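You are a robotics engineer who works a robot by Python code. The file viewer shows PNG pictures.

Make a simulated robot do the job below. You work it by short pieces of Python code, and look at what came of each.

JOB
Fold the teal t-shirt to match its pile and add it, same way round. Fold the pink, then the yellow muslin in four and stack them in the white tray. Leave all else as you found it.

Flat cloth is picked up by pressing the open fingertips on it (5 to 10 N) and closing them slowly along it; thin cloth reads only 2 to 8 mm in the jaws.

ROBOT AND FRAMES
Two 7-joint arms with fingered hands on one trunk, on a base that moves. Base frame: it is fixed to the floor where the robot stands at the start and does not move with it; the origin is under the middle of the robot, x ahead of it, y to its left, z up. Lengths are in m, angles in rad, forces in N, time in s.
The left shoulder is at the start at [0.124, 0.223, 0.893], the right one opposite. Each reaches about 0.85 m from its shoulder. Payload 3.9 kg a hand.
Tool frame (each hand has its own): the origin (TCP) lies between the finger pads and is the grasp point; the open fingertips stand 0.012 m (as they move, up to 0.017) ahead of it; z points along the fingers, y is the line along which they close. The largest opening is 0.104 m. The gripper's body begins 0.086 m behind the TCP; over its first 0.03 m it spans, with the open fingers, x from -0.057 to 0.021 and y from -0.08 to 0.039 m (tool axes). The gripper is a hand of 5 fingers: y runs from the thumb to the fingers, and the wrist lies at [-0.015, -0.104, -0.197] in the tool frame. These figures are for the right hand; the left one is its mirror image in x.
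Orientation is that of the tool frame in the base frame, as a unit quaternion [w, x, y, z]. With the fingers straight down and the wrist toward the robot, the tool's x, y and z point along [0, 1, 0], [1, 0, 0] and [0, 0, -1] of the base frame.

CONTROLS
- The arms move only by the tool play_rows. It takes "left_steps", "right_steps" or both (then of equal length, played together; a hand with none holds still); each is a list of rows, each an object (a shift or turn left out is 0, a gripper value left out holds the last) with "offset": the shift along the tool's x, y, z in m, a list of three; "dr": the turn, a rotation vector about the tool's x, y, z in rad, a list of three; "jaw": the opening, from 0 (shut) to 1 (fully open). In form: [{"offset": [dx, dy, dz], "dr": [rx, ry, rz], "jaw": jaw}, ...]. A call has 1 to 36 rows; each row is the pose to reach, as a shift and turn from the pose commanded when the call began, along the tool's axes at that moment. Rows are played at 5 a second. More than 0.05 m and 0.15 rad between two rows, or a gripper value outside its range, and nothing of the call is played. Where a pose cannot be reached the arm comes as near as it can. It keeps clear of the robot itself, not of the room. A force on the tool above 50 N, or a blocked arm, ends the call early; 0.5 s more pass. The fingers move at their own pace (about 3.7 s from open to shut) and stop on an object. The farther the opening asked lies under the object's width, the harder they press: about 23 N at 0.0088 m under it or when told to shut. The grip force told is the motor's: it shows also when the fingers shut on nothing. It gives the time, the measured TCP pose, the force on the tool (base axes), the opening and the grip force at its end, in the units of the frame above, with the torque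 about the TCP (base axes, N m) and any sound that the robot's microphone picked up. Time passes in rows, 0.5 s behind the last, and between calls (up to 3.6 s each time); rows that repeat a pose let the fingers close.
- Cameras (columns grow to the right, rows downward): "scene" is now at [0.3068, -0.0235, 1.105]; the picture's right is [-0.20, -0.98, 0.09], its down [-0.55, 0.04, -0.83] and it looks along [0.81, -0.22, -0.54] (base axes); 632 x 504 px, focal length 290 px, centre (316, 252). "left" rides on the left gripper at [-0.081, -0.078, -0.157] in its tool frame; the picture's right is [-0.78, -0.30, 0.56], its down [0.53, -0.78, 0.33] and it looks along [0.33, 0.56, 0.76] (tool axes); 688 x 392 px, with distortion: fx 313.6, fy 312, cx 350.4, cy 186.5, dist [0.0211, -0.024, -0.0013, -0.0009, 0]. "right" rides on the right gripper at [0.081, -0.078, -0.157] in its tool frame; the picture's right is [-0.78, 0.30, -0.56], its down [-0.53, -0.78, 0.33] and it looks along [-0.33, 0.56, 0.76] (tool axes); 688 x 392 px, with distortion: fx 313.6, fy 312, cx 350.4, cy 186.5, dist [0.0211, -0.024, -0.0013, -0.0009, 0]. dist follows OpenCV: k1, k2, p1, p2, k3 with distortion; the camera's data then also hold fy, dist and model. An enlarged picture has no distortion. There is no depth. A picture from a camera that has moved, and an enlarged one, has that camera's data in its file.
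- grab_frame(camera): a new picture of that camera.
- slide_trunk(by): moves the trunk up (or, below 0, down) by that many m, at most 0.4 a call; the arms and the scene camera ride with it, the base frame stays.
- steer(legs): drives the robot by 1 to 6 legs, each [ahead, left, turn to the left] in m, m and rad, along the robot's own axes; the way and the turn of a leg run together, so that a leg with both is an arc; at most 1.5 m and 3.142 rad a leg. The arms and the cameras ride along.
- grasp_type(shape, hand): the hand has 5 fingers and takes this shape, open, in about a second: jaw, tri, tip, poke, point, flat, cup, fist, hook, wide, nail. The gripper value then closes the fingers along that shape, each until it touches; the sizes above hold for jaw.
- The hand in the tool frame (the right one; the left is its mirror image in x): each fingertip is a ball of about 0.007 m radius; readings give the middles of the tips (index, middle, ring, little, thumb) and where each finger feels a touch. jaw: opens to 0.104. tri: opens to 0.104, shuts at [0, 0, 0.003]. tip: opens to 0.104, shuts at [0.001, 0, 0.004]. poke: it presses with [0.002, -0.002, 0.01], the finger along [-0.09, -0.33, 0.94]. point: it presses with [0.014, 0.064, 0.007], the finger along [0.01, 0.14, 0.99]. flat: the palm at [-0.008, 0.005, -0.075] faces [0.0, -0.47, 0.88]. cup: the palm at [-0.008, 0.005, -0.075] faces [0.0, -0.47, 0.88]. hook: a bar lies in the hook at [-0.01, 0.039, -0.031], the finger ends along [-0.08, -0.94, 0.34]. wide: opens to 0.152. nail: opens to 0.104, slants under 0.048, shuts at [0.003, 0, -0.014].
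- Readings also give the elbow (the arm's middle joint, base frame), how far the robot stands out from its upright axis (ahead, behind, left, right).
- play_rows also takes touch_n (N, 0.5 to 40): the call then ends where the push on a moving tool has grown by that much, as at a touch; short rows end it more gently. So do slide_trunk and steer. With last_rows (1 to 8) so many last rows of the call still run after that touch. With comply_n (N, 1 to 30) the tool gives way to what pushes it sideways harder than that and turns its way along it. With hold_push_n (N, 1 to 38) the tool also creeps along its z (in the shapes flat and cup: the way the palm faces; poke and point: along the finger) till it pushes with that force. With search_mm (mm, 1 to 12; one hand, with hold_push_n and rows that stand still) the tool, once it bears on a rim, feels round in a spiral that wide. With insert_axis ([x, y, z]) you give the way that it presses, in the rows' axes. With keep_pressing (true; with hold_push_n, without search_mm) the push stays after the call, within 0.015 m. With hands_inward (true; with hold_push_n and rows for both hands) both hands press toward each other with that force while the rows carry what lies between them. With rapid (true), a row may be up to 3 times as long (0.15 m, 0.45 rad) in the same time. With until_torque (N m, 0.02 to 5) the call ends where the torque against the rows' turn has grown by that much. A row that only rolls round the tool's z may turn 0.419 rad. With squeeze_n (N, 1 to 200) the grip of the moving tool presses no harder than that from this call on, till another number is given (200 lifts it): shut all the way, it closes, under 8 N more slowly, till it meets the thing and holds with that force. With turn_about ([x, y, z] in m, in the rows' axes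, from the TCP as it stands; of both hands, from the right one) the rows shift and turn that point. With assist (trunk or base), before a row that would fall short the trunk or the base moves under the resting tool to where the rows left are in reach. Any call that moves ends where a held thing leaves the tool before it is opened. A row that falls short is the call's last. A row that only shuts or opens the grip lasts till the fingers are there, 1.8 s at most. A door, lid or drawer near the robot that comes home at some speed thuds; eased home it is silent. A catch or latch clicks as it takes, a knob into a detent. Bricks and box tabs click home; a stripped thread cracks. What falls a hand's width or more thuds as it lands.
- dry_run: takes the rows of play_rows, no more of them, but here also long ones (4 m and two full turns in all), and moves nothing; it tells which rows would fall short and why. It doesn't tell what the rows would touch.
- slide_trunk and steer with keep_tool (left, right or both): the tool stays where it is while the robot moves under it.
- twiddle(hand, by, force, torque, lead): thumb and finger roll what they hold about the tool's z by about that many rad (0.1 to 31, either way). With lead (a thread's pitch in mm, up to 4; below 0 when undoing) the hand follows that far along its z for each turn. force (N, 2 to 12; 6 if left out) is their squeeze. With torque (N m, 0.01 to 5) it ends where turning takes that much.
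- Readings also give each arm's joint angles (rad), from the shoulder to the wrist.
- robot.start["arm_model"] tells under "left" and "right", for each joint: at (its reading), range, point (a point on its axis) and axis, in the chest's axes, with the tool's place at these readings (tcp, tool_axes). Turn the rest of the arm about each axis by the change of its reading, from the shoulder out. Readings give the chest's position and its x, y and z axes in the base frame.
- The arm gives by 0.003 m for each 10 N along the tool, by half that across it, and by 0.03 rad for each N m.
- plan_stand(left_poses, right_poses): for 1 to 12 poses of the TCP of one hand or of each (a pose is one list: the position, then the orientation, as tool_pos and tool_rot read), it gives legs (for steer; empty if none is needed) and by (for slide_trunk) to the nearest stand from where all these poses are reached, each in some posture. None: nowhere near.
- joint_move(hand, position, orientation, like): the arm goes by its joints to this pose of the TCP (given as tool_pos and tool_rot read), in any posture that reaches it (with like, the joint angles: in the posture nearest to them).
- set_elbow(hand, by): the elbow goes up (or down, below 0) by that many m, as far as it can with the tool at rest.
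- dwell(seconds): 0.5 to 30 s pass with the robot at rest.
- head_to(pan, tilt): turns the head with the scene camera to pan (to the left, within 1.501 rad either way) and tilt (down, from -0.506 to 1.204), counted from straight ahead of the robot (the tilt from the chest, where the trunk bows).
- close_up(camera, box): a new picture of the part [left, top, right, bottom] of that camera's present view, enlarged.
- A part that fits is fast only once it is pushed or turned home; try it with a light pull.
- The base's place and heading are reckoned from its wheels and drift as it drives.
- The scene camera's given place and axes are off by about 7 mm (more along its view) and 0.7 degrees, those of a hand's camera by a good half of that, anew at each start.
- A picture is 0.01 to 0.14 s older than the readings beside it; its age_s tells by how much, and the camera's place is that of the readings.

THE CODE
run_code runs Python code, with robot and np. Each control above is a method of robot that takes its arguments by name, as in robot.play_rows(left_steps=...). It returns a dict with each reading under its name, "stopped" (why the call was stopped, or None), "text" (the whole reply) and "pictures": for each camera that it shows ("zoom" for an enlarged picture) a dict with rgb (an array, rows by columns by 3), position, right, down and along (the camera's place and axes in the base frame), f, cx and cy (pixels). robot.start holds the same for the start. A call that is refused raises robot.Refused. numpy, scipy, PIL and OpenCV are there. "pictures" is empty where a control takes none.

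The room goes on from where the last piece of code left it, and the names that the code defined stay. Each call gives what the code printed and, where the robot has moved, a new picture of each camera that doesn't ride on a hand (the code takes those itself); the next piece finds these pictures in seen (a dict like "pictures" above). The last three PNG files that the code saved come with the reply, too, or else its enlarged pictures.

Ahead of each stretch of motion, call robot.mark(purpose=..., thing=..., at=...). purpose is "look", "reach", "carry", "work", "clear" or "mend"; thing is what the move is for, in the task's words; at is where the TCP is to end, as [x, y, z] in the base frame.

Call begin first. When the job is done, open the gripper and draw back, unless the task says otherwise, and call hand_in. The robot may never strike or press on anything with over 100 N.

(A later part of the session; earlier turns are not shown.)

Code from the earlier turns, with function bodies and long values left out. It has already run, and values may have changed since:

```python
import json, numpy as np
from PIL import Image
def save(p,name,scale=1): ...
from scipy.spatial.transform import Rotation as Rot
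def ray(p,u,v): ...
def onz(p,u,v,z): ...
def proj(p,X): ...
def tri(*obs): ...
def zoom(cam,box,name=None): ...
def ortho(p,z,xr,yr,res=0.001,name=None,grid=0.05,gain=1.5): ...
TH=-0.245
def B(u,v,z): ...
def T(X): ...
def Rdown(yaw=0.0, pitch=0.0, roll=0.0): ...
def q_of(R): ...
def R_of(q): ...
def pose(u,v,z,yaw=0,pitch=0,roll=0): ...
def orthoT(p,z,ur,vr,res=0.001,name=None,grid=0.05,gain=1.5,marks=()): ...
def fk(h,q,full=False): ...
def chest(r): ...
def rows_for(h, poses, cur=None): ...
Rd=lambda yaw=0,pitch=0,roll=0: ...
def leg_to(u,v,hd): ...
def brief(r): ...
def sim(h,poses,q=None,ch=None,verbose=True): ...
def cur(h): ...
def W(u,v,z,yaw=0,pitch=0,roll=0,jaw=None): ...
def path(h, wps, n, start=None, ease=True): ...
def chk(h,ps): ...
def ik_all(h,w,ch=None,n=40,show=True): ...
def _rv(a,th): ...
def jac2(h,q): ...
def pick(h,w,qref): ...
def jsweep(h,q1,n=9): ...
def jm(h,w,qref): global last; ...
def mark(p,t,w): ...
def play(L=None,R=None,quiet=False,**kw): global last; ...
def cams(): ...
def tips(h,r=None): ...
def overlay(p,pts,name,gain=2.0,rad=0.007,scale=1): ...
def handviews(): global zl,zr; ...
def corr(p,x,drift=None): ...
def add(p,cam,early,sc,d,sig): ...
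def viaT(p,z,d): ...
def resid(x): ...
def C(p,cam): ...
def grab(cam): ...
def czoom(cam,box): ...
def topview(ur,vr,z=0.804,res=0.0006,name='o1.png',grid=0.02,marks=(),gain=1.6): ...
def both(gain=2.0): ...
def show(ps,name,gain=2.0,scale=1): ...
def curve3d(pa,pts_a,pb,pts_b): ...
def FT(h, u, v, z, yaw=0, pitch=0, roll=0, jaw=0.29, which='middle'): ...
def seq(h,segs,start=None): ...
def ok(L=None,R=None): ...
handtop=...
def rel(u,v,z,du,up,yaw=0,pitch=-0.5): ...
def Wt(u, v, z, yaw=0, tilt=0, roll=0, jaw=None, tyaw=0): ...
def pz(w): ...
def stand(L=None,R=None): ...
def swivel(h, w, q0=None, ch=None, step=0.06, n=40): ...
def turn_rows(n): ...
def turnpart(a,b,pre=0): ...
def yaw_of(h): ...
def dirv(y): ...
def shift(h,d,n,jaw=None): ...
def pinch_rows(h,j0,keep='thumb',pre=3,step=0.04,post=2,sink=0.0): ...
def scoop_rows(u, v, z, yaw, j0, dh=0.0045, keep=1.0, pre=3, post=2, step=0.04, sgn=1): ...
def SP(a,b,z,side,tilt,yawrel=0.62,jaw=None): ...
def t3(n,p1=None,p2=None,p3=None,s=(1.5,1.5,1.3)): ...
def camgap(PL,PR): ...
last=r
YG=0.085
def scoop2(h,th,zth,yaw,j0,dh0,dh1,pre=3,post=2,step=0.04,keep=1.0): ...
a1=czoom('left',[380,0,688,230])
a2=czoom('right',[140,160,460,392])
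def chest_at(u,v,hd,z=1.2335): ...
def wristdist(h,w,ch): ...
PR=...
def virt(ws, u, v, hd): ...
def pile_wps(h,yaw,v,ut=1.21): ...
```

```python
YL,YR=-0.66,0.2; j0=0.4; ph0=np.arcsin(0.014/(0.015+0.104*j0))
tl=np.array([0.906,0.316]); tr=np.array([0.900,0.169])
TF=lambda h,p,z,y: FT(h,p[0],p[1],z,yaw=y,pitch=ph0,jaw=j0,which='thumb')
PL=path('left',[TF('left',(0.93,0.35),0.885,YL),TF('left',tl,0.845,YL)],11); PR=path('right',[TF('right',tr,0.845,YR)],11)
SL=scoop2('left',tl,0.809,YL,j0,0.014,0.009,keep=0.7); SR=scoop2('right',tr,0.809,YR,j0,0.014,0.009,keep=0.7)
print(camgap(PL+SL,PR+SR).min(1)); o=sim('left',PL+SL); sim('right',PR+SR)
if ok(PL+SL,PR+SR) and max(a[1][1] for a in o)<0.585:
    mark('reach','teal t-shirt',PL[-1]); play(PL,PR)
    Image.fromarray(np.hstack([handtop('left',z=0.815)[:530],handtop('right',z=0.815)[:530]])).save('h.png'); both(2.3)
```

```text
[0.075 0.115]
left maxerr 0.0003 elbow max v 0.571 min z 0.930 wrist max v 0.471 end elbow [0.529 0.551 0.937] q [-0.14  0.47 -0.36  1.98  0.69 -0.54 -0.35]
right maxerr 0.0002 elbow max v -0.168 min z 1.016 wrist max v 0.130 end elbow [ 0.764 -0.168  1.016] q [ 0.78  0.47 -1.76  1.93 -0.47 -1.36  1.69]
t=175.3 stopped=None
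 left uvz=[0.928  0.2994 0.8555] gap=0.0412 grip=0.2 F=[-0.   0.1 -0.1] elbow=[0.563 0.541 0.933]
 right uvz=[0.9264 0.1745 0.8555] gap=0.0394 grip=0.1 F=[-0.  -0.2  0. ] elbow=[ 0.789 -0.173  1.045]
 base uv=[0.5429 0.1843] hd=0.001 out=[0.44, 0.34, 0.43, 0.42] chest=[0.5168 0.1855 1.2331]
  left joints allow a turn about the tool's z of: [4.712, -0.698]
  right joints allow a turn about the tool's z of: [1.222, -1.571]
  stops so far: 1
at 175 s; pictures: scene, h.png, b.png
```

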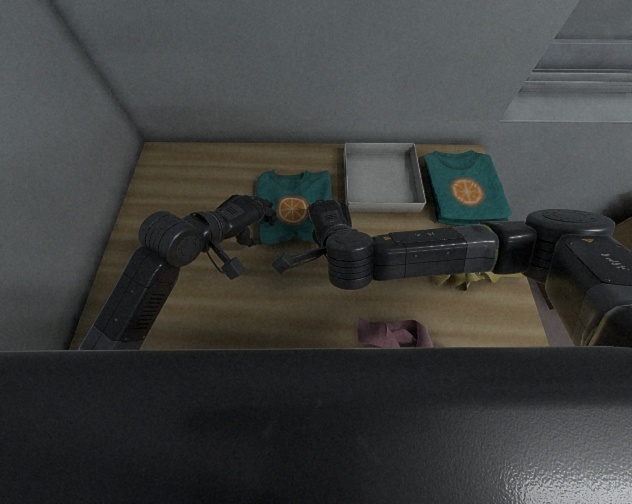

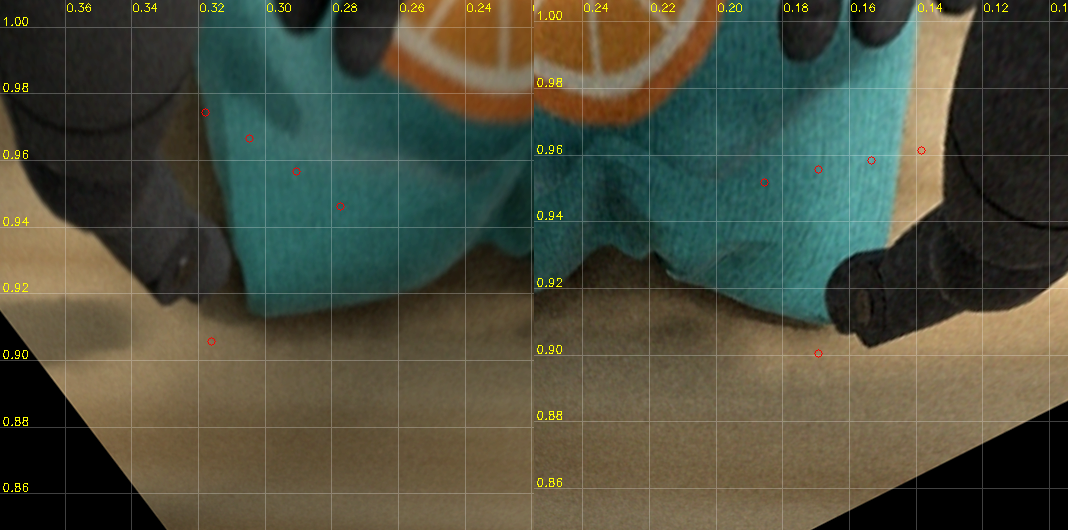

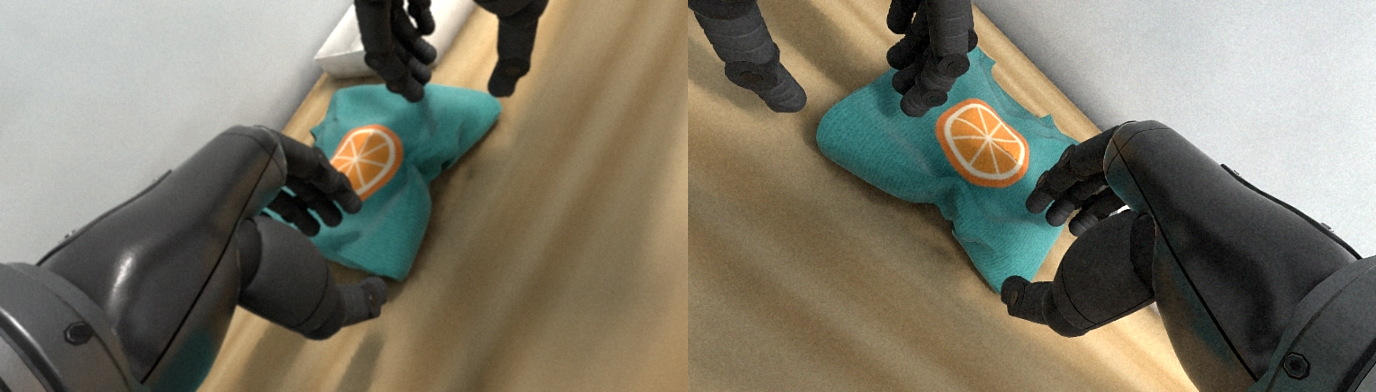

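```python
tl=np.array([0.9045,0.3125]); tr=np.array([0.899,0.168])
zz=(0.834,0.825,0.818,0.813,0.81,0.807,0.804)
PL=[TF('left',tl,z,YL) for z in zz]; PR=[TF('right',tr,z,YR) for z in zz]
mark('reach','teal t-shirt',PL[-3]); play(PL,PR,touch_n=3.5); a=T(tips('left'))[4]; b=T(tips('right'))[4]; print(a,b)
SL=scoop2('left',a[:2],a[2],YL,j0,0.014,0.009,keep=0.7); SR=scoop2('right',b[:2],b[2],YR,j0,0.014,0.009,keep=0.7)
mark('work','teal t-shirt',SL[-1]); r=play(SL,SR,hold_push_n=6); print(r['left_fingertips'],r['right_fingertips'])
show([czoom('left',[250,30,580,340]),czoom('right',[110,30,440,340])],'h.png',2.4)
```

```text
t=177.7 stopped=stopped in row 7 (left hand): the force on the tool changed by as much as was asked; the commanded pose now lies on the row's line, as far along as the tool got
 left uvz=[0.9261 0.2962 0.8204] gap=0.0414 grip=0.1 F=[-0.1 -0.   0.5] elbow=[0.554 0.538 0.932]
 right uvz=[0.9255 0.173  0.8205] gap=0.0406 grip=0.0 F=[-0.1 -0.1 -0.1] elbow=[ 0.781 -0.172  1.033]
 base uv=[0.5429 0.1843] hd=0.001 out=[0.44, 0.34, 0.42, 0.42] chest=[0.5171 0.1856 1.2329]
  left joints allow a turn about the tool's z of: [4.712, -0.698]
  right joints allow a turn about the tool's z of: [1.396, -1.745]
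  stops so far: 1
  stopped in row 7 (left hand): the force on the tool changed by as much as was asked; the commanded pose now lies on the row's line, as far along as the tool got
[0.9053 0.3128 0.8107] [0.8991 0.1672 0.8111]
t=181.1 stopped=None
 left uvz=[0.9368 0.2877 0.8153] gap=0.0096 grip=22.9 F=[-1.3  0.5  5.2] elbow=[0.53  0.549 0.938]
 right uvz=[0.9386 0.1762 0.8136] gap=0.0084 grip=22.9 F=[-1.   0.5  5. ] elbow=[ 0.762 -0.17   1.013]
 base uv=[0.5429 0.1843] hd=0.001 out=[0.44, 0.34, 0.44, 0.42] chest=[0.5151 0.1858 1.2329]
  left_mean force: [-0.73, 1.07, 4.26]
  right_mean force: [-1.28, 0.16, 4.71]
  left joints allow a turn about the tool's z of: [4.887, -0.524]
  right joints allow a turn about the tool's z of: [1.745, -1.92]
  stops so far: 1
[[-0.0058, 0.0156, 0.004], [0.0112, 0.0129, 0.0041], [0.0282, 0.0091, 0.0001], [0.042, 0.0094, -0.0126], [-0.0015, -0.0024, 0.0001]] [[0.0046, 0.0148, 0.0044], [-0.0115, 0.012, 0.0039], [-0.028, 0.0082, 0.0005], [-0.0426, 0.0091, -0.012], [0.0017, -0.0029, 0.0]]
at 181 s; pictures: scene, h.png
```

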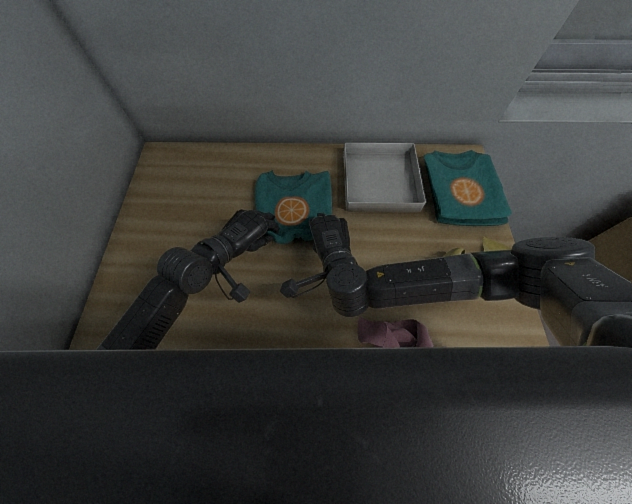

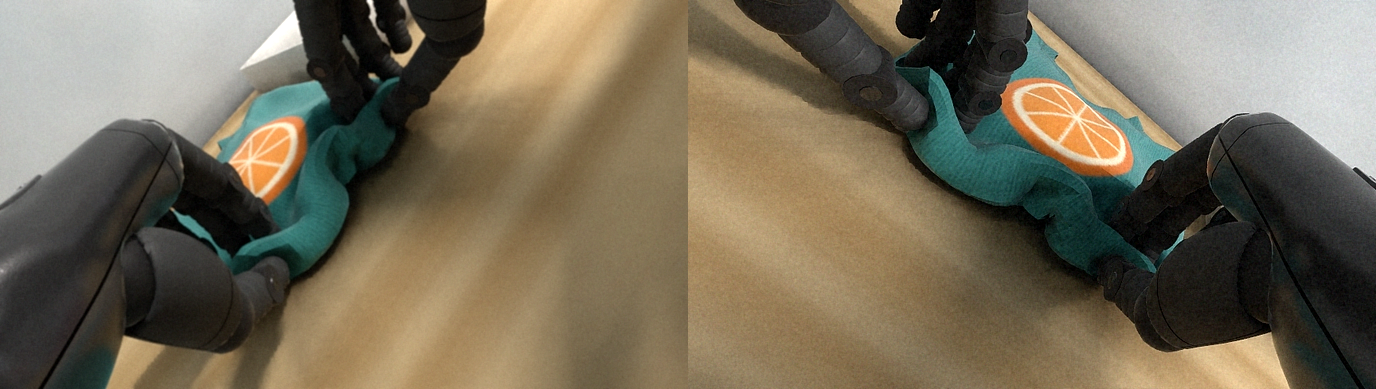

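```python
YL,YR=-0.58,0.2
wp=[(0.942,0.85,0.121,0.48),(0.975,0.92,0.13,0.48),(1.03,0.985,0.133,0.5),(1.085,1.035,0.133,0.55),(1.10,1.085,0.133,0.58)]
PL=path('left',[W(u,0.232+s/2,z,yaw=YL,pitch=p) for u,z,s,p in wp],24); PR=path('right',[W(u,0.232-s/2,z,yaw=YR,pitch=p) for u,z,s,p in wp],24)
print(camgap(PL,PR).min(1)); o=sim('left',PL); sim('right',PR)
if ok(PL,PR) and max(a[1][1] for a in o)<0.585:
    mark('carry','teal t-shirt',PL[-1]); r=play(PL,PR); both(2.3); show([czoom('scene',[200,90,380,230])],'h3.png',2.2)
```

```text
[0.081 0.114]
left maxerr 0.0003 elbow max v 0.545 min z 0.925 wrist max v 0.418 end elbow [0.744 0.509 0.985] q [ 0.6   0.32 -0.24  1.92  0.7  -1.16 -0.08]
right maxerr 0.0003 elbow max v -0.171 min z 1.017 wrist max v 0.124 end elbow [ 0.838 -0.18   1.157] q [ 1.3   0.51 -1.38  1.94  0.21 -1.26  1.31]
t=187.6 stopped=None
 left uvz=[1.1027 0.2982 1.0803] gap=0.0096 grip=22.9 F=[-0.1 -0.1 -0.5] elbow=[0.744 0.513 0.985]
 right uvz=[1.1044 0.1655 1.0812] gap=0.0028 grip=23.3 F=[-0.1  0.1 -0.7] elbow=[ 0.843 -0.18   1.154]
 base uv=[0.5429 0.1843] hd=0.001 out=[0.6, 0.34, 0.39, 0.43] chest=[0.5189 0.1854 1.2327]
  left joints allow a turn about the tool's z of: [3.316, -1.396]
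  right joints allow a turn about the tool's z of: [1.047, -1.047]
  stops so far: 1
at 188 s; pictures: scene, b.png, h3.png
```

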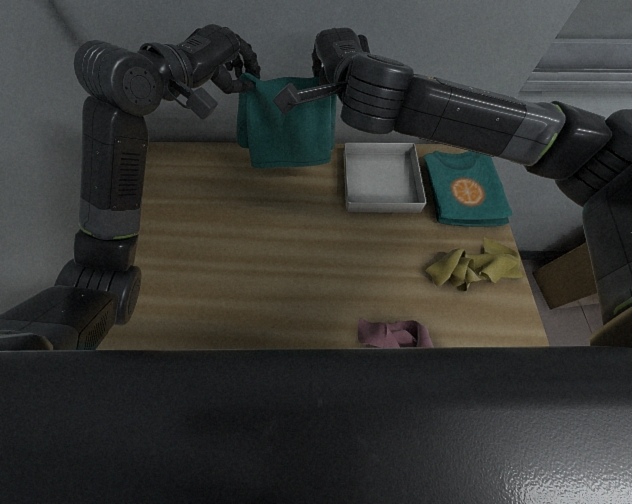

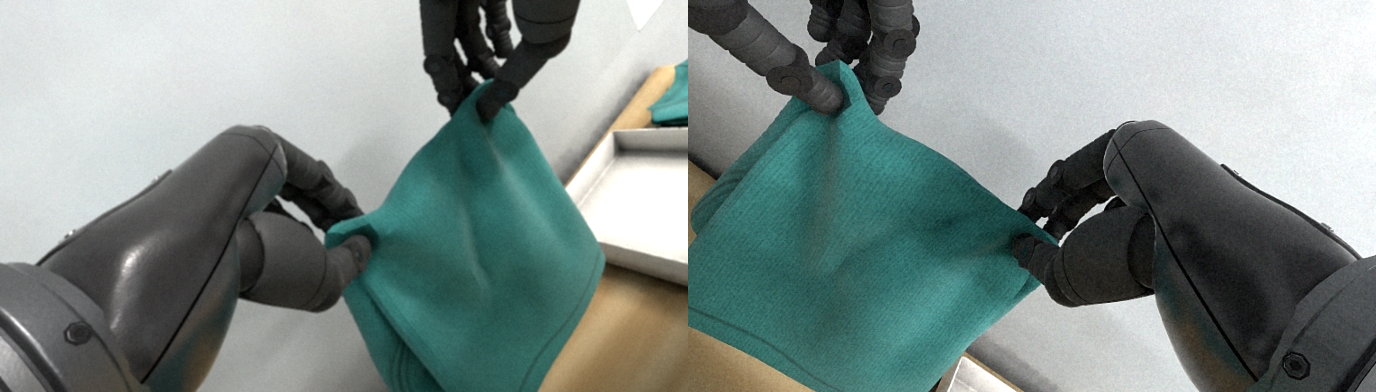

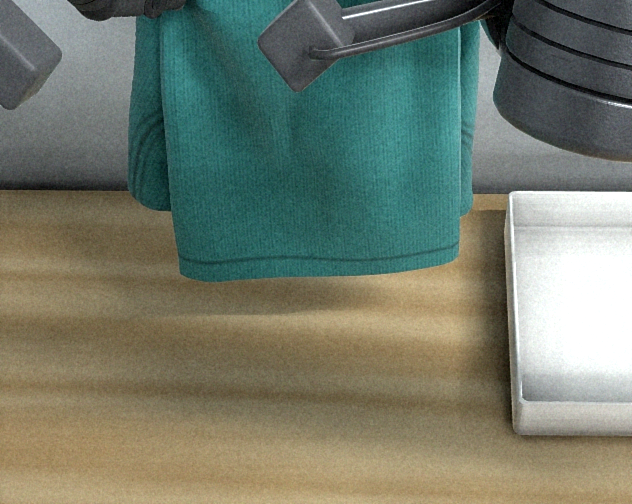

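```python
a1=czoom('left',[300,150,640,392]); a2=czoom('right',[0,60,360,392]); a3=czoom('scene',[200,90,380,230])
Lc=grab('left'); Rc=grab('right')
print('hem R',[(T(X),e) for X,e in[tri((Lc,605,258),(a3,459,259))]])
print('collar half L',[(T(X),e) for X,e in[tri((Rc,4,215),(a3,130,190))]])
show([a1,a2],'h.png',2.4)
zp=czoom('scene',[415,140,525,235]); orthoT(zp,0.8375,(0.94,1.26),(-0.34,-0.06),res=0.0005,grid=0.02,name='o1.png');
```

```text
hem R [(array([1.1008, 0.1464, 0.8849]), [0.0012, 0.0012])]
collar half L [(array([1.108 , 0.355 , 0.9361]), [0.0044, 0.0044])]
at 188 s; pictures: h.png, o1.png
```

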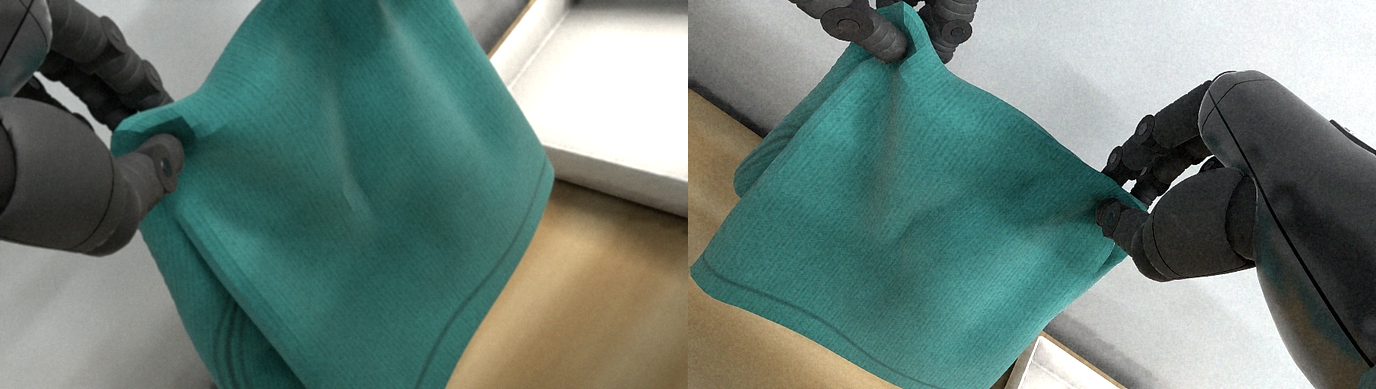

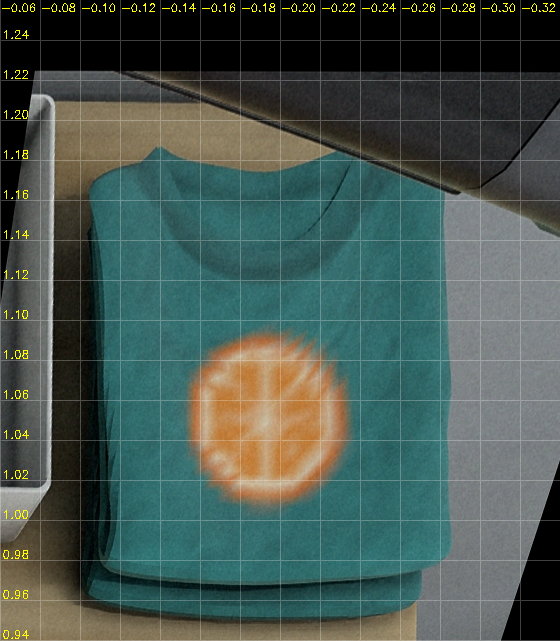

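```python
lg=leg_to(0.572,0.19,-0.3); print(lg)
mark('carry','teal t-shirt',W(1.12,0.07,1.08))
r=robot.steer(legs=[lg]); last=r; brief(r)
def pair(u,v,z,p,s=0.133,dy=0): 
    n=np.array([-np.sin(dy),np.cos(dy)])*s/2
    return W(u+n[0],v+n[1],z,yaw=YL+dy,pitch=p),W(u-n[0],v-n[1],z,yaw=YR+dy,pitch=p)
wp=[pair(1.165,-0.09,1.083,0.6,dy=-0.1),pair(1.2,-0.196,1.075,0.62)]
PL=path('left',[w[0] for w in wp],16); PR=path('right',[w[1] for w in wp],16)
print(camgap(PL,PR).min(1),camgap(PL,PR).max(1)); o=sim('left',PL); sim('right',PR)
if r['stopped'] is None and ok(PL,PR):
    mark('carry','teal t-shirt',PR[-1]); r=play(PL,PR); both(2.3)
```

```text
[0.02801868500630852, 0.010016393550794122, -0.30099999999999993]
t=190.1 stopped=None
 left uvz=[1.1405 0.1308 1.0801] gap=0.0096 grip=23.0 F=[-0.2 -0.5 -0.2] elbow=[0.862 0.442 0.985]
 right uvz=[1.1014 0.0038 1.0814] gap=0.0028 grip=23.3 F=[-0.1  0.5 -0.4] elbow=[ 0.748 -0.248  1.154]
 base uv=[0.5743 0.1885] hd=-0.304 out=[0.6, 0.34, 0.39, 0.43] chest=[0.5494 0.1983 1.2327]
  stops so far: 1
[0.099 0.131] [0.102 0.133]
left maxerr 0.0003 elbow max v 0.435 min z 0.984 wrist max v 0.282 end elbow [0.873 0.221 1.069] q [ 0.97 -0.3  -0.51  1.04 -0.22 -0.81  0.48]
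right maxerr 0.0003 elbow max v -0.252 min z 1.155 wrist max v -0.002 end elbow [ 0.737 -0.261  1.3  ] q [ 1.87  0.55 -2.52  1.    1.11  0.36  1.04]
t=194.8 stopped=None
 left uvz=[ 1.2002 -0.129   1.0746] gap=0.0096 grip=23.0 F=[ 0.  -0.4 -0.4] elbow=[0.922 0.266 1.104]
 right uvz=[ 1.2001 -0.2622  1.0761] gap=0.0028 grip=22.6 F=[-0.1  0.8 -0.2] elbow=[ 0.731 -0.267  1.301]
 base uv=[0.5744 0.1886] hd=-0.304 out=[0.77, 0.34, 0.28, 0.47] chest=[0.5498 0.1958 1.2327]
  left joints allow a turn about the tool's z of: [0.698, -0.698]
  right joints allow a turn about the tool's z of: [0.175, -0.698]
  stops so far: 1
at 195 s; pictures: scene, b.png
```

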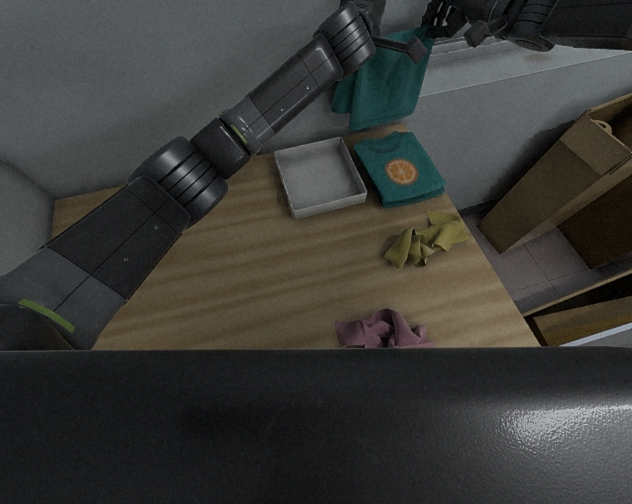

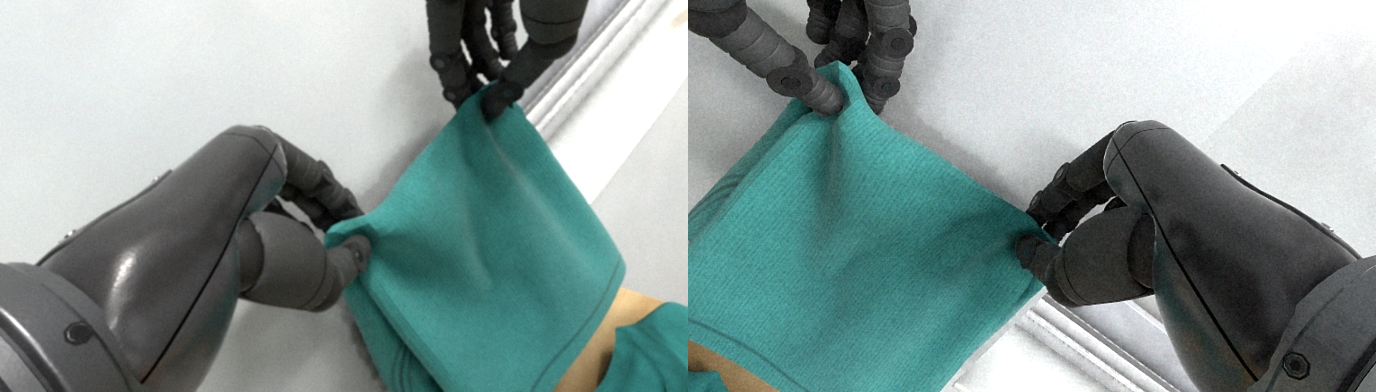

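```python
zp=czoom('scene',[320,80,470,215]); orthoT(zp,0.8375,(0.94,1.3),(-0.34,-0.02),res=0.0005,grid=0.02,name='o1.png')
Lc=grab('left'); Rc=grab('right'); Sc=grab('scene')
show([zp],'h3.png',2.0)
print([(T(X),e) for X,e in[tri((Lc,626,275),(Sc,413,116))]])
```

```text
[(array([ 1.1842, -0.2765,  0.8786]), [0.0022, 0.0022])]
at 195 s; pictures: o1.png, h3.png
```

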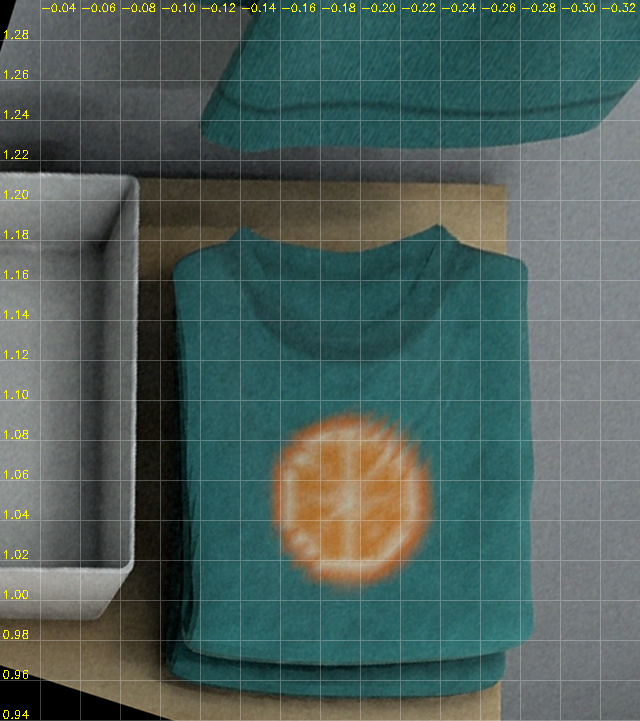

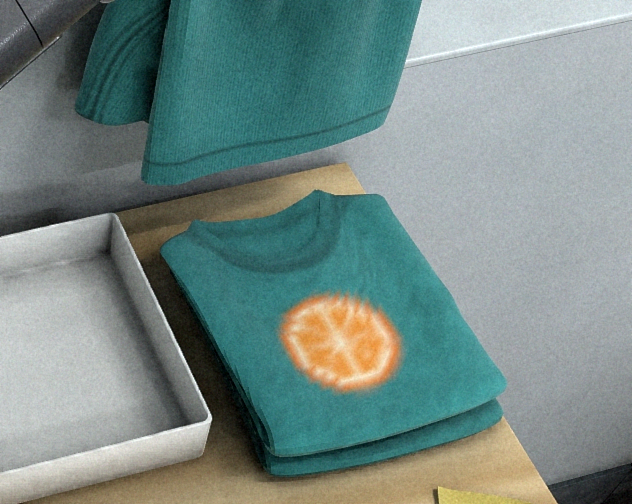

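```python
VC=-0.198
wp=[pair(1.205,VC,1.045,0.62),pair(1.198,VC,1.026,0.62),pair(1.165,VC,1.019,0.6),pair(1.12,VC,1.0,0.58)]
wp2=[pair(1.062,VC,0.957,0.55),pair(1.018,VC,0.905,0.53),pair(0.995,VC,0.872,0.52)]
PL=path('left',[w[0] for w in wp],16); PR=path('right',[w[1] for w in wp],16)
PL2=path('left',[w[0] for w in wp2],16,start=PL[-1]); PR2=path('right',[w[1] for w in wp2],16,start=PR[-1])
o=sim('left',PL+PL2); sim('right',PR+PR2)
if ok(PL+PL2,PR+PR2):
    mark('carry','teal t-shirt',PR2[-1]); r=play(PL,PR); both(2.3); show([czoom('scene',[320,70,480,215])],'h3.png',2.0)
```

```text
left maxerr 0.0003 elbow max v 0.286 min z 0.973 wrist max v -0.007 end elbow [0.82  0.286 0.973] q [ 0.63 -0.12 -1.21  1.35 -0.48 -1.05  1.17]
right maxerr 0.0003 elbow max v -0.262 min z 1.197 wrist max v -0.316 end elbow [ 0.592 -0.345  1.197] q [ 1.44  1.08 -2.19  1.55  1.55  0.34 -0.04]
t=199.0 stopped=None
 left uvz=[ 1.1189 -0.132   1.0003] gap=0.0096 grip=22.7 F=[ 0.2 -0.3 -0.3] elbow=[0.929 0.292 1.095]
 right uvz=[ 1.1199 -0.2646  0.9998] gap=0.0028 grip=23.1 F=[ 0.   0.2 -0.3] elbow=[ 0.653 -0.325  1.232]
 base uv=[0.5744 0.1886] hd=-0.304 out=[0.69, 0.34, 0.28, 0.54] chest=[0.5488 0.1955 1.233 ]
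  left joints allow a turn about the tool's z of: [0.873, -0.873]
  right joints allow a turn about the tool's z of: [0.0, -1.396]
  stops so far: 1
at 200 s; pictures: scene, b.png, h3.png
```

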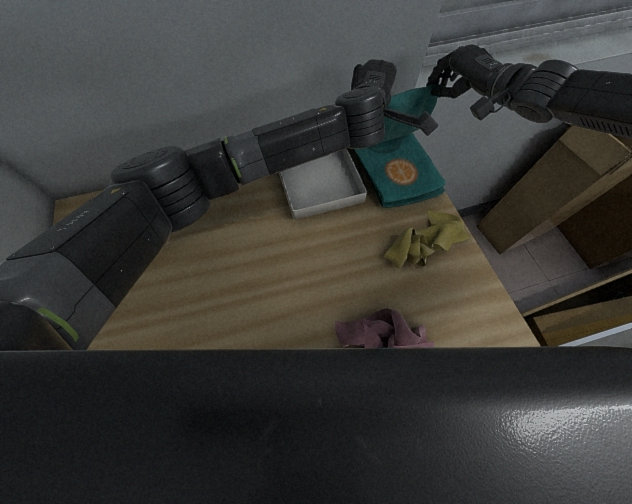

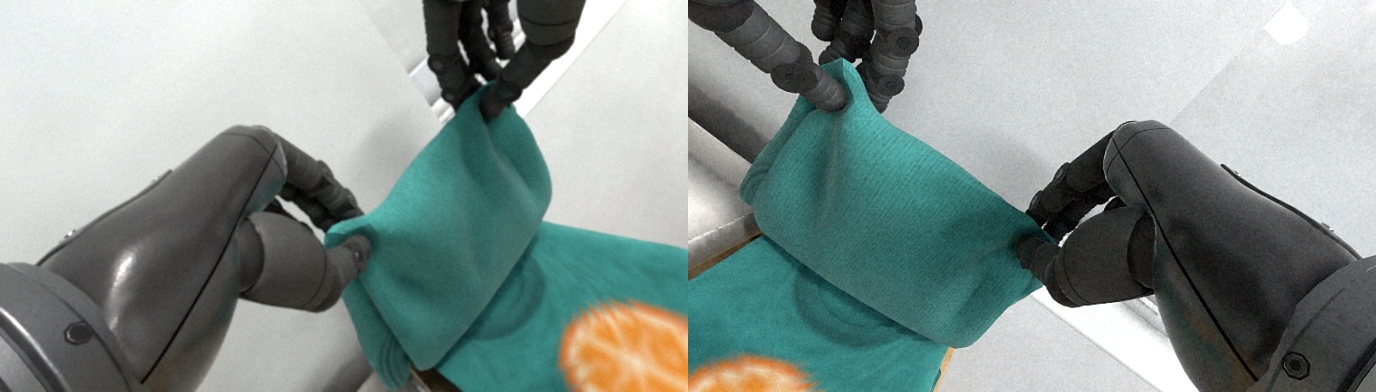

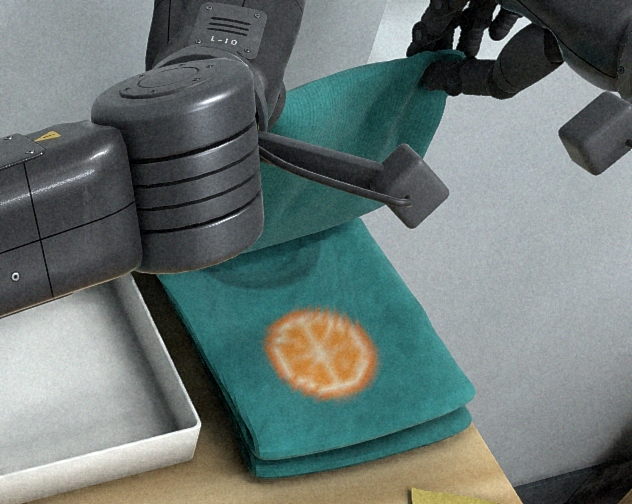

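```python
print(last['right_joint angles'])
PL2=path('left',[w[0] for w in wp2],16); PR2=path('right',[w[1] for w in wp2],16)
if ok(PL2,PR2):
    mark('carry','teal t-shirt',PR2[-1]); r=play(PL2,PR2); both(2.3); show([czoom('scene',[320,90,480,225])],'h3.png',2.0)
    topview((0.92,1.28),(-0.34,-0.04),z=0.855,res=0.0005);
```

```text
[1.618, 0.902, -2.051, 1.344, 0.897, 0.133, 0.768]
t=204.9 stopped=None
 left uvz=[ 0.9949 -0.1326  0.8725] gap=0.0094 grip=23.1 F=[0.2 0.  0. ] elbow=[0.884 0.284 1.031]
 right uvz=[ 0.9953 -0.2636  0.8719] gap=0.0028 grip=22.7 F=[0.1 0.2 0.1] elbow=[ 0.546 -0.339  1.135]
 base uv=[0.5744 0.1886] hd=-0.304 out=[0.57, 0.34, 0.28, 0.58] chest=[0.5477 0.1956 1.232 ]
  left joints allow a turn about the tool's z of: [1.571, -0.524]
  right joints allow a turn about the tool's z of: [0.0, 0.0]
  stops so far: 1
at 205 s; pictures: scene, b.png, h3.png, o1.png
```

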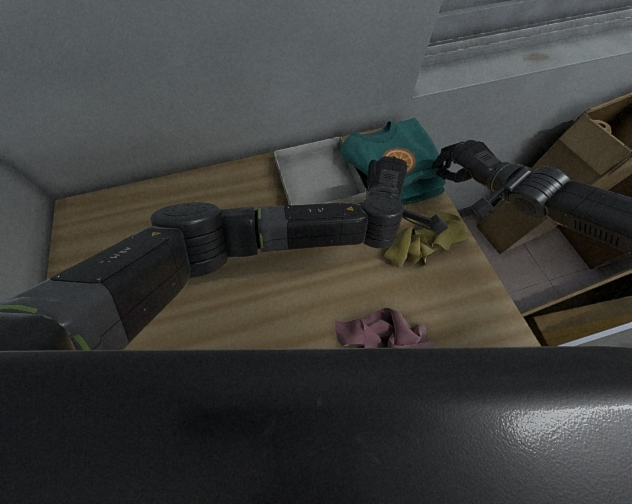

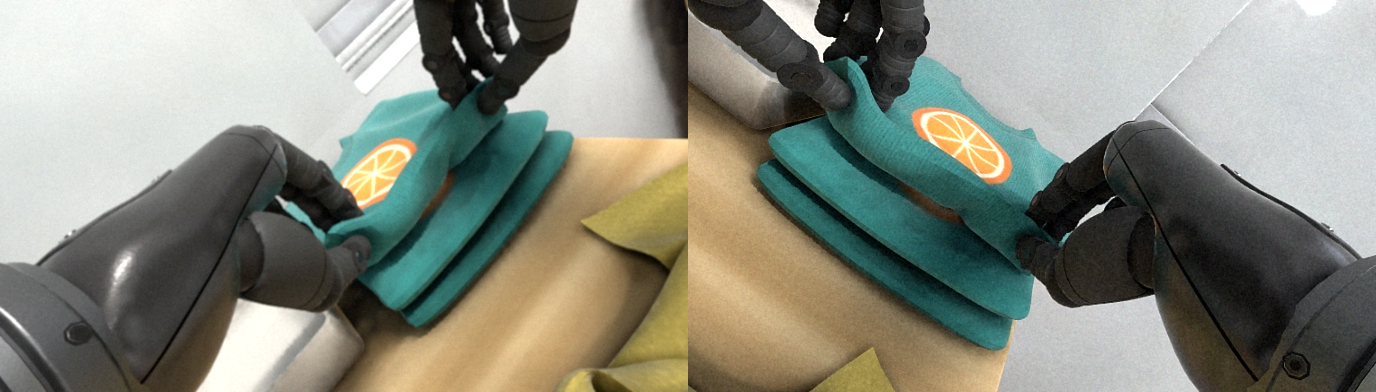

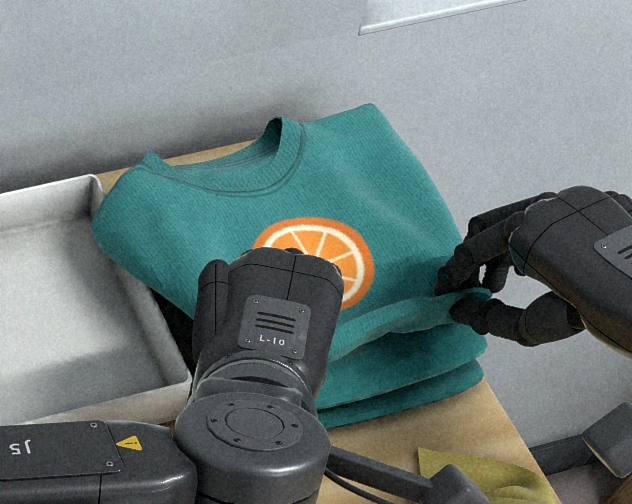

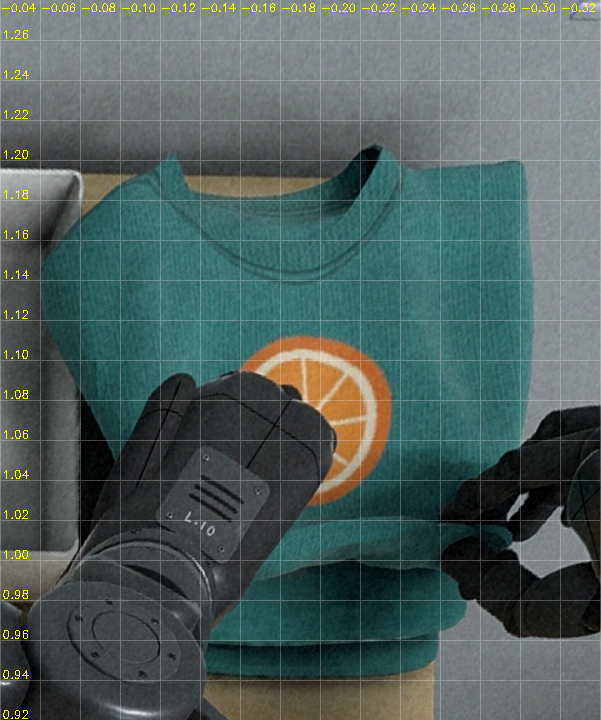

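```python
wp=[pair(1.01,VC,0.91,0.53),pair(1.055,VC,0.97,0.55),pair(1.11,VC,1.03,0.56),pair(1.13,-0.17,1.075,0.55),pair(1.125,-0.06,1.092,0.5,dy=-0.2)]
PL=path('left',[w[0] for w in wp],24); PR=path('right',[w[1] for w in wp],24)
o=sim('left',PL); sim('right',PR); print(last['right_joint angles'])
if ok(PL,PR):
    mark('mend','teal t-shirt',PR[-1]); r=play(PL,PR)
    if r['stopped'] is None:
        mark('mend','teal t-shirt',W(0.99,0.11,1.09)); r=robot.steer(legs=[leg_to(0.40,0.19,0.0)]); last=r; brief(r); print(last['right_joint angles'],last['left_joint angles'])
    both(2.3)
```

```text
left maxerr 0.0003 elbow max v 0.440 min z 1.034 wrist max v 0.147 end elbow [0.967 0.44  1.159] q [ 1.31  0.48 -1.27  1.71  0.54 -0.92  0.9 ]
right maxerr 0.0003 elbow max v -0.312 min z 1.139 wrist max v -0.140 end elbow [ 0.679 -0.312  1.251] q [ 1.68  0.81 -1.76  1.8   0.56 -0.71  1.25]
[0.869, 1.143, -1.393, 1.566, 0.833, 0.068, 0.417]
t=210.6 stopped=None
 left uvz=[1.1386 0.0042 1.0919] gap=0.0092 grip=22.7 F=[-0.1 -0.3 -0.2] elbow=[0.969 0.441 1.161]
 right uvz=[ 1.1117 -0.1259  1.0919] gap=0.0028 grip=23.2 F=[ 0.   0.6 -0.3] elbow=[ 0.678 -0.313  1.253]
 base uv=[0.5744 0.1886] hd=-0.304 out=[0.64, 0.34, 0.43, 0.52] chest=[0.5493 0.1971 1.2333]
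  left joints allow a turn about the tool's z of: [0.524, -2.793]
  right joints allow a turn about the tool's z of: [2.443, -0.698]
  stops so far: 1
t=212.8 stopped=None
 left uvz=[0.995  0.184  1.0924] gap=0.0092 grip=22.9 F=[ 0.3 -0.7 -0.1] elbow=[0.703 0.55  1.161]
 right uvz=[1.0093 0.0509 1.092 ] gap=0.0028 grip=22.9 F=[-0.3  0.8 -0.3] elbow=[ 0.651 -0.257  1.253]
 base uv=[0.3985 0.1931] hd=-0.002 out=[0.64, 0.34, 0.43, 0.52] chest=[0.3747 0.1907 1.2333]
  stops so far: 1
[1.674, 0.82, -1.749, 1.806, 0.557, -0.716, 1.248] [1.314, 0.482, -1.272, 1.716, 0.538, -0.929, 0.911]
at 213 s; pictures: scene, b.png
```

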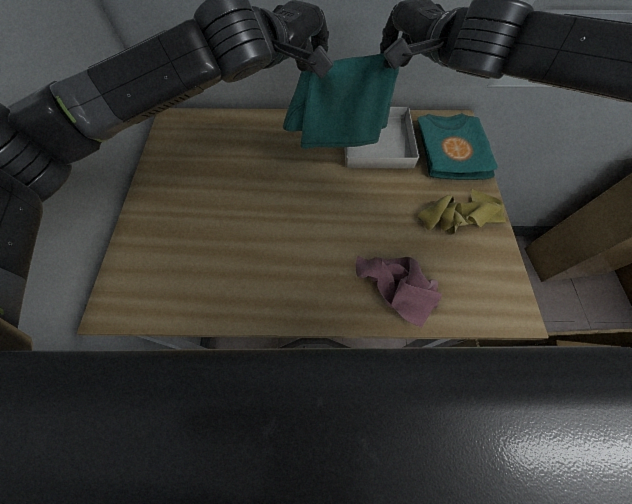

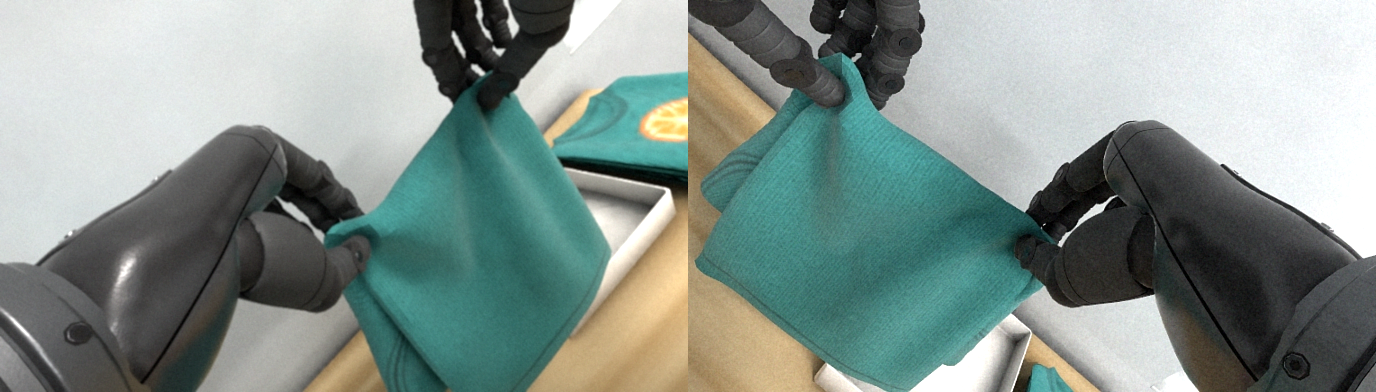

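```python
robot.mark(purpose='mend',thing='teal t-shirt',at=last['left_tool_pos'])
r=robot.set_elbow(hand='left',by=-0.17); last=r
r=robot.set_elbow(hand='right',by=-0.12); last=r; brief(r)
VC=0.225
wp=[pair(0.87,0.21,1.07,0.35),pair(0.805,VC,1.025,0.25),pair(0.80,VC,1.0,0.2)]
wp2=[pair(0.84,VC,0.985,0.15),pair(0.90,VC,0.955,0.08),pair(0.965,VC,0.905,-0.03),pair(1.015,VC,0.84,-0.15)]
PL=path('left',[w[0] for w in wp],14); PR=path('right',[w[1] for w in wp],14)
PL2=path('left',[w[0] for w in wp2],20,start=PL[-1]); PR2=path('right',[w[1] for w in wp2],20,start=PR[-1])
print(camgap(PL+PL2,PR+PR2).min(1)); o=sim('left',PL+PL2); sim('right',PR+PR2); print(ok(PL+PL2,PR+PR2))
```

```text
t=216.6 stopped=None
 left uvz=[0.9955 0.1835 1.0919] gap=0.0092 grip=23.3 F=[-0.1 -0.3 -0.4] elbow=[0.644 0.382 1.003]
 right uvz=[1.0096 0.0509 1.0912] gap=0.0028 grip=22.8 F=[-0.2  0.5 -0.3] elbow=[ 0.647 -0.24   1.134]
 base uv=[0.3986 0.193 ] hd=-0.002 out=[0.64, 0.34, 0.28, 0.51] chest=[0.3753 0.1901 1.233 ]
  stops so far: 1
[0.031 0.133]
left maxerr 0.0003 elbow max v 0.471 min z 0.931 wrist max v 0.387 end elbow [0.668 0.417 1.027] q [ 0.84  0.03 -0.35  0.92  0.44 -1.24 -0.34]
right maxerr 0.0003 elbow max v -0.053 min z 1.075 wrist max v 0.129 end elbow [ 0.706 -0.053  1.086] q [ 1.09  0.12 -1.2   0.9   0.74 -1.06  0.59]
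True
at 217 s; pictures: scene
```

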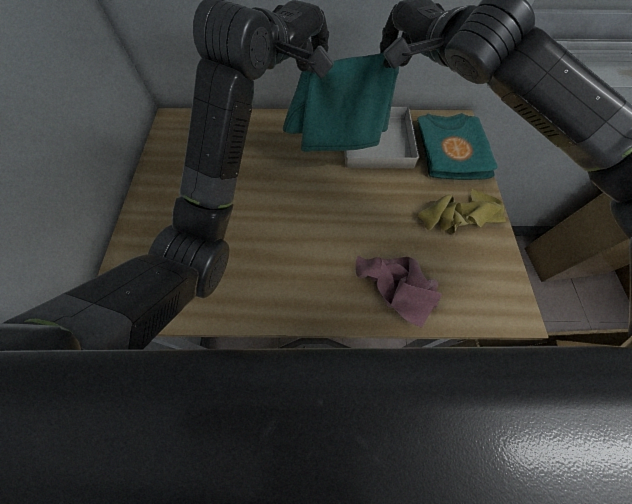

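```python
def pair2(u,v,z,t,yl,yr,s=0.133): return Wt(u,v+s/2,z,yaw=yl,tilt=t),Wt(u,v-s/2,z,yaw=yr,tilt=t)
wp=[pair2(0.87,0.21,1.07,0.35,-0.6,0.45),pair2(0.805,VC,1.025,0.25,-0.62,0.55),pair2(0.80,VC,1.0,0.2,-0.62,0.55)]
wp2=[pair2(0.84,VC,0.985,0.15,-0.62,0.55),pair2(0.90,VC,0.955,0.08,-0.62,0.55),pair2(0.965,VC,0.905,-0.05,-0.62,0.55),pair2(1.015,VC,0.84,-0.18,-0.62,0.55)]
PL=path('left',[w[0] for w in wp],14); PR=path('right',[w[1] for w in wp],14)
PL2=path('left',[w[0] for w in wp2],20,start=PL[-1]); PR2=path('right',[w[1] for w in wp2],20,start=PR[-1])
g=camgap(PL+PL2,PR+PR2).min(1); print(g); o=sim('left',PL+PL2); sim('right',PR+PR2)
if g[0]>0.07 and ok(PL+PL2,PR+PR2):
    mark('mend','teal t-shirt',PR2[-1]); r=play(PL+PL2[:7],PR+PR2[:7]); both(2.3)
```

```text
[0.073 0.133]
left maxerr 0.0003 elbow max v 0.473 min z 0.936 wrist max v 0.365 end elbow [0.677 0.417 1.039] q [ 0.89  0.03 -0.29  0.81  0.54 -1.25 -0.43]
right maxerr 0.0003 elbow max v -0.058 min z 1.097 wrist max v 0.092 end elbow [ 0.711 -0.058  1.097] q [ 1.13  0.14 -1.21  0.76  1.14 -0.95  0.03]
t=222.4 stopped=None
 left uvz=[0.872  0.2916 0.97  ] gap=0.0052 grip=22.6 F=[-0.3 -0.7 -0.1] elbow=[0.593 0.537 0.987]
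 right uvz=[0.8728 0.1587 0.97  ] gap=0.0026 grip=22.9 F=[-0.5  0.6 -0.2] elbow=[ 0.669 -0.188  1.099]
 base uv=[0.3986 0.193 ] hd=-0.002 out=[0.52, 0.34, 0.42, 0.45] chest=[0.3746 0.1915 1.233 ]
  left joints allow a turn about the tool's z of: [3.491, -1.396]
  right joints allow a turn about the tool's z of: [1.047, -3.491]
  stops so far: 1
at 223 s; pictures: scene, b.png
```

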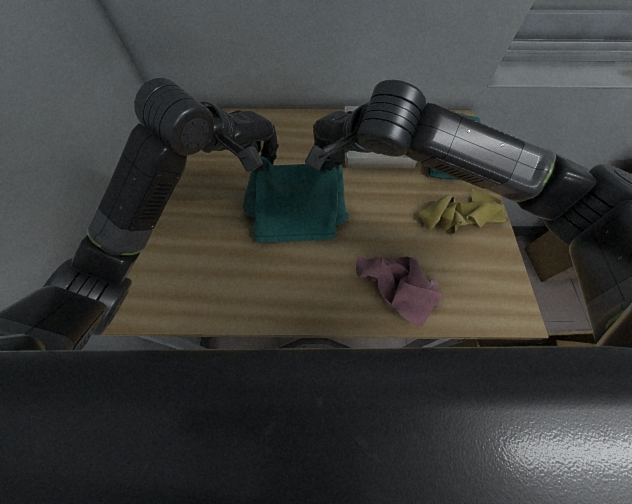

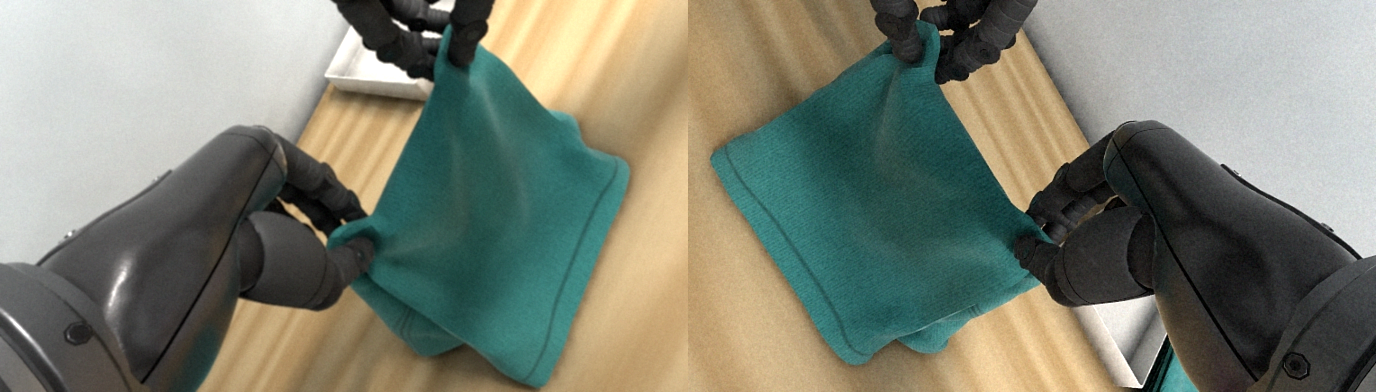

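```python
mark('mend','teal t-shirt',PR2[-1]); r=play(PL2[7:],PR2[7:]); both(2.3); topview((0.72,1.12),(0.03,0.43),z=0.815,res=0.0005);
```

```text
t=225.7 stopped=None
 left uvz=[1.0153 0.2915 0.8401] gap=0.0050 grip=22.8 F=[-0.6 -0.7  0. ] elbow=[0.681 0.448 1.047]
 right uvz=[1.0147 0.1588 0.8409] gap=0.0026 grip=23.4 F=[-0.1  0.6 -0.2] elbow=[ 0.709 -0.064  1.094]
 base uv=[0.3986 0.193 ] hd=-0.002 out=[0.68, 0.34, 0.33, 0.33] chest=[0.376  0.1916 1.233 ]
  left joints allow a turn about the tool's z of: [0.349, -1.571]
  right joints allow a turn about the tool's z of: [1.222, -0.349]
  stops so far: 1
at 227 s; pictures: scene, b.png, o1.png
```

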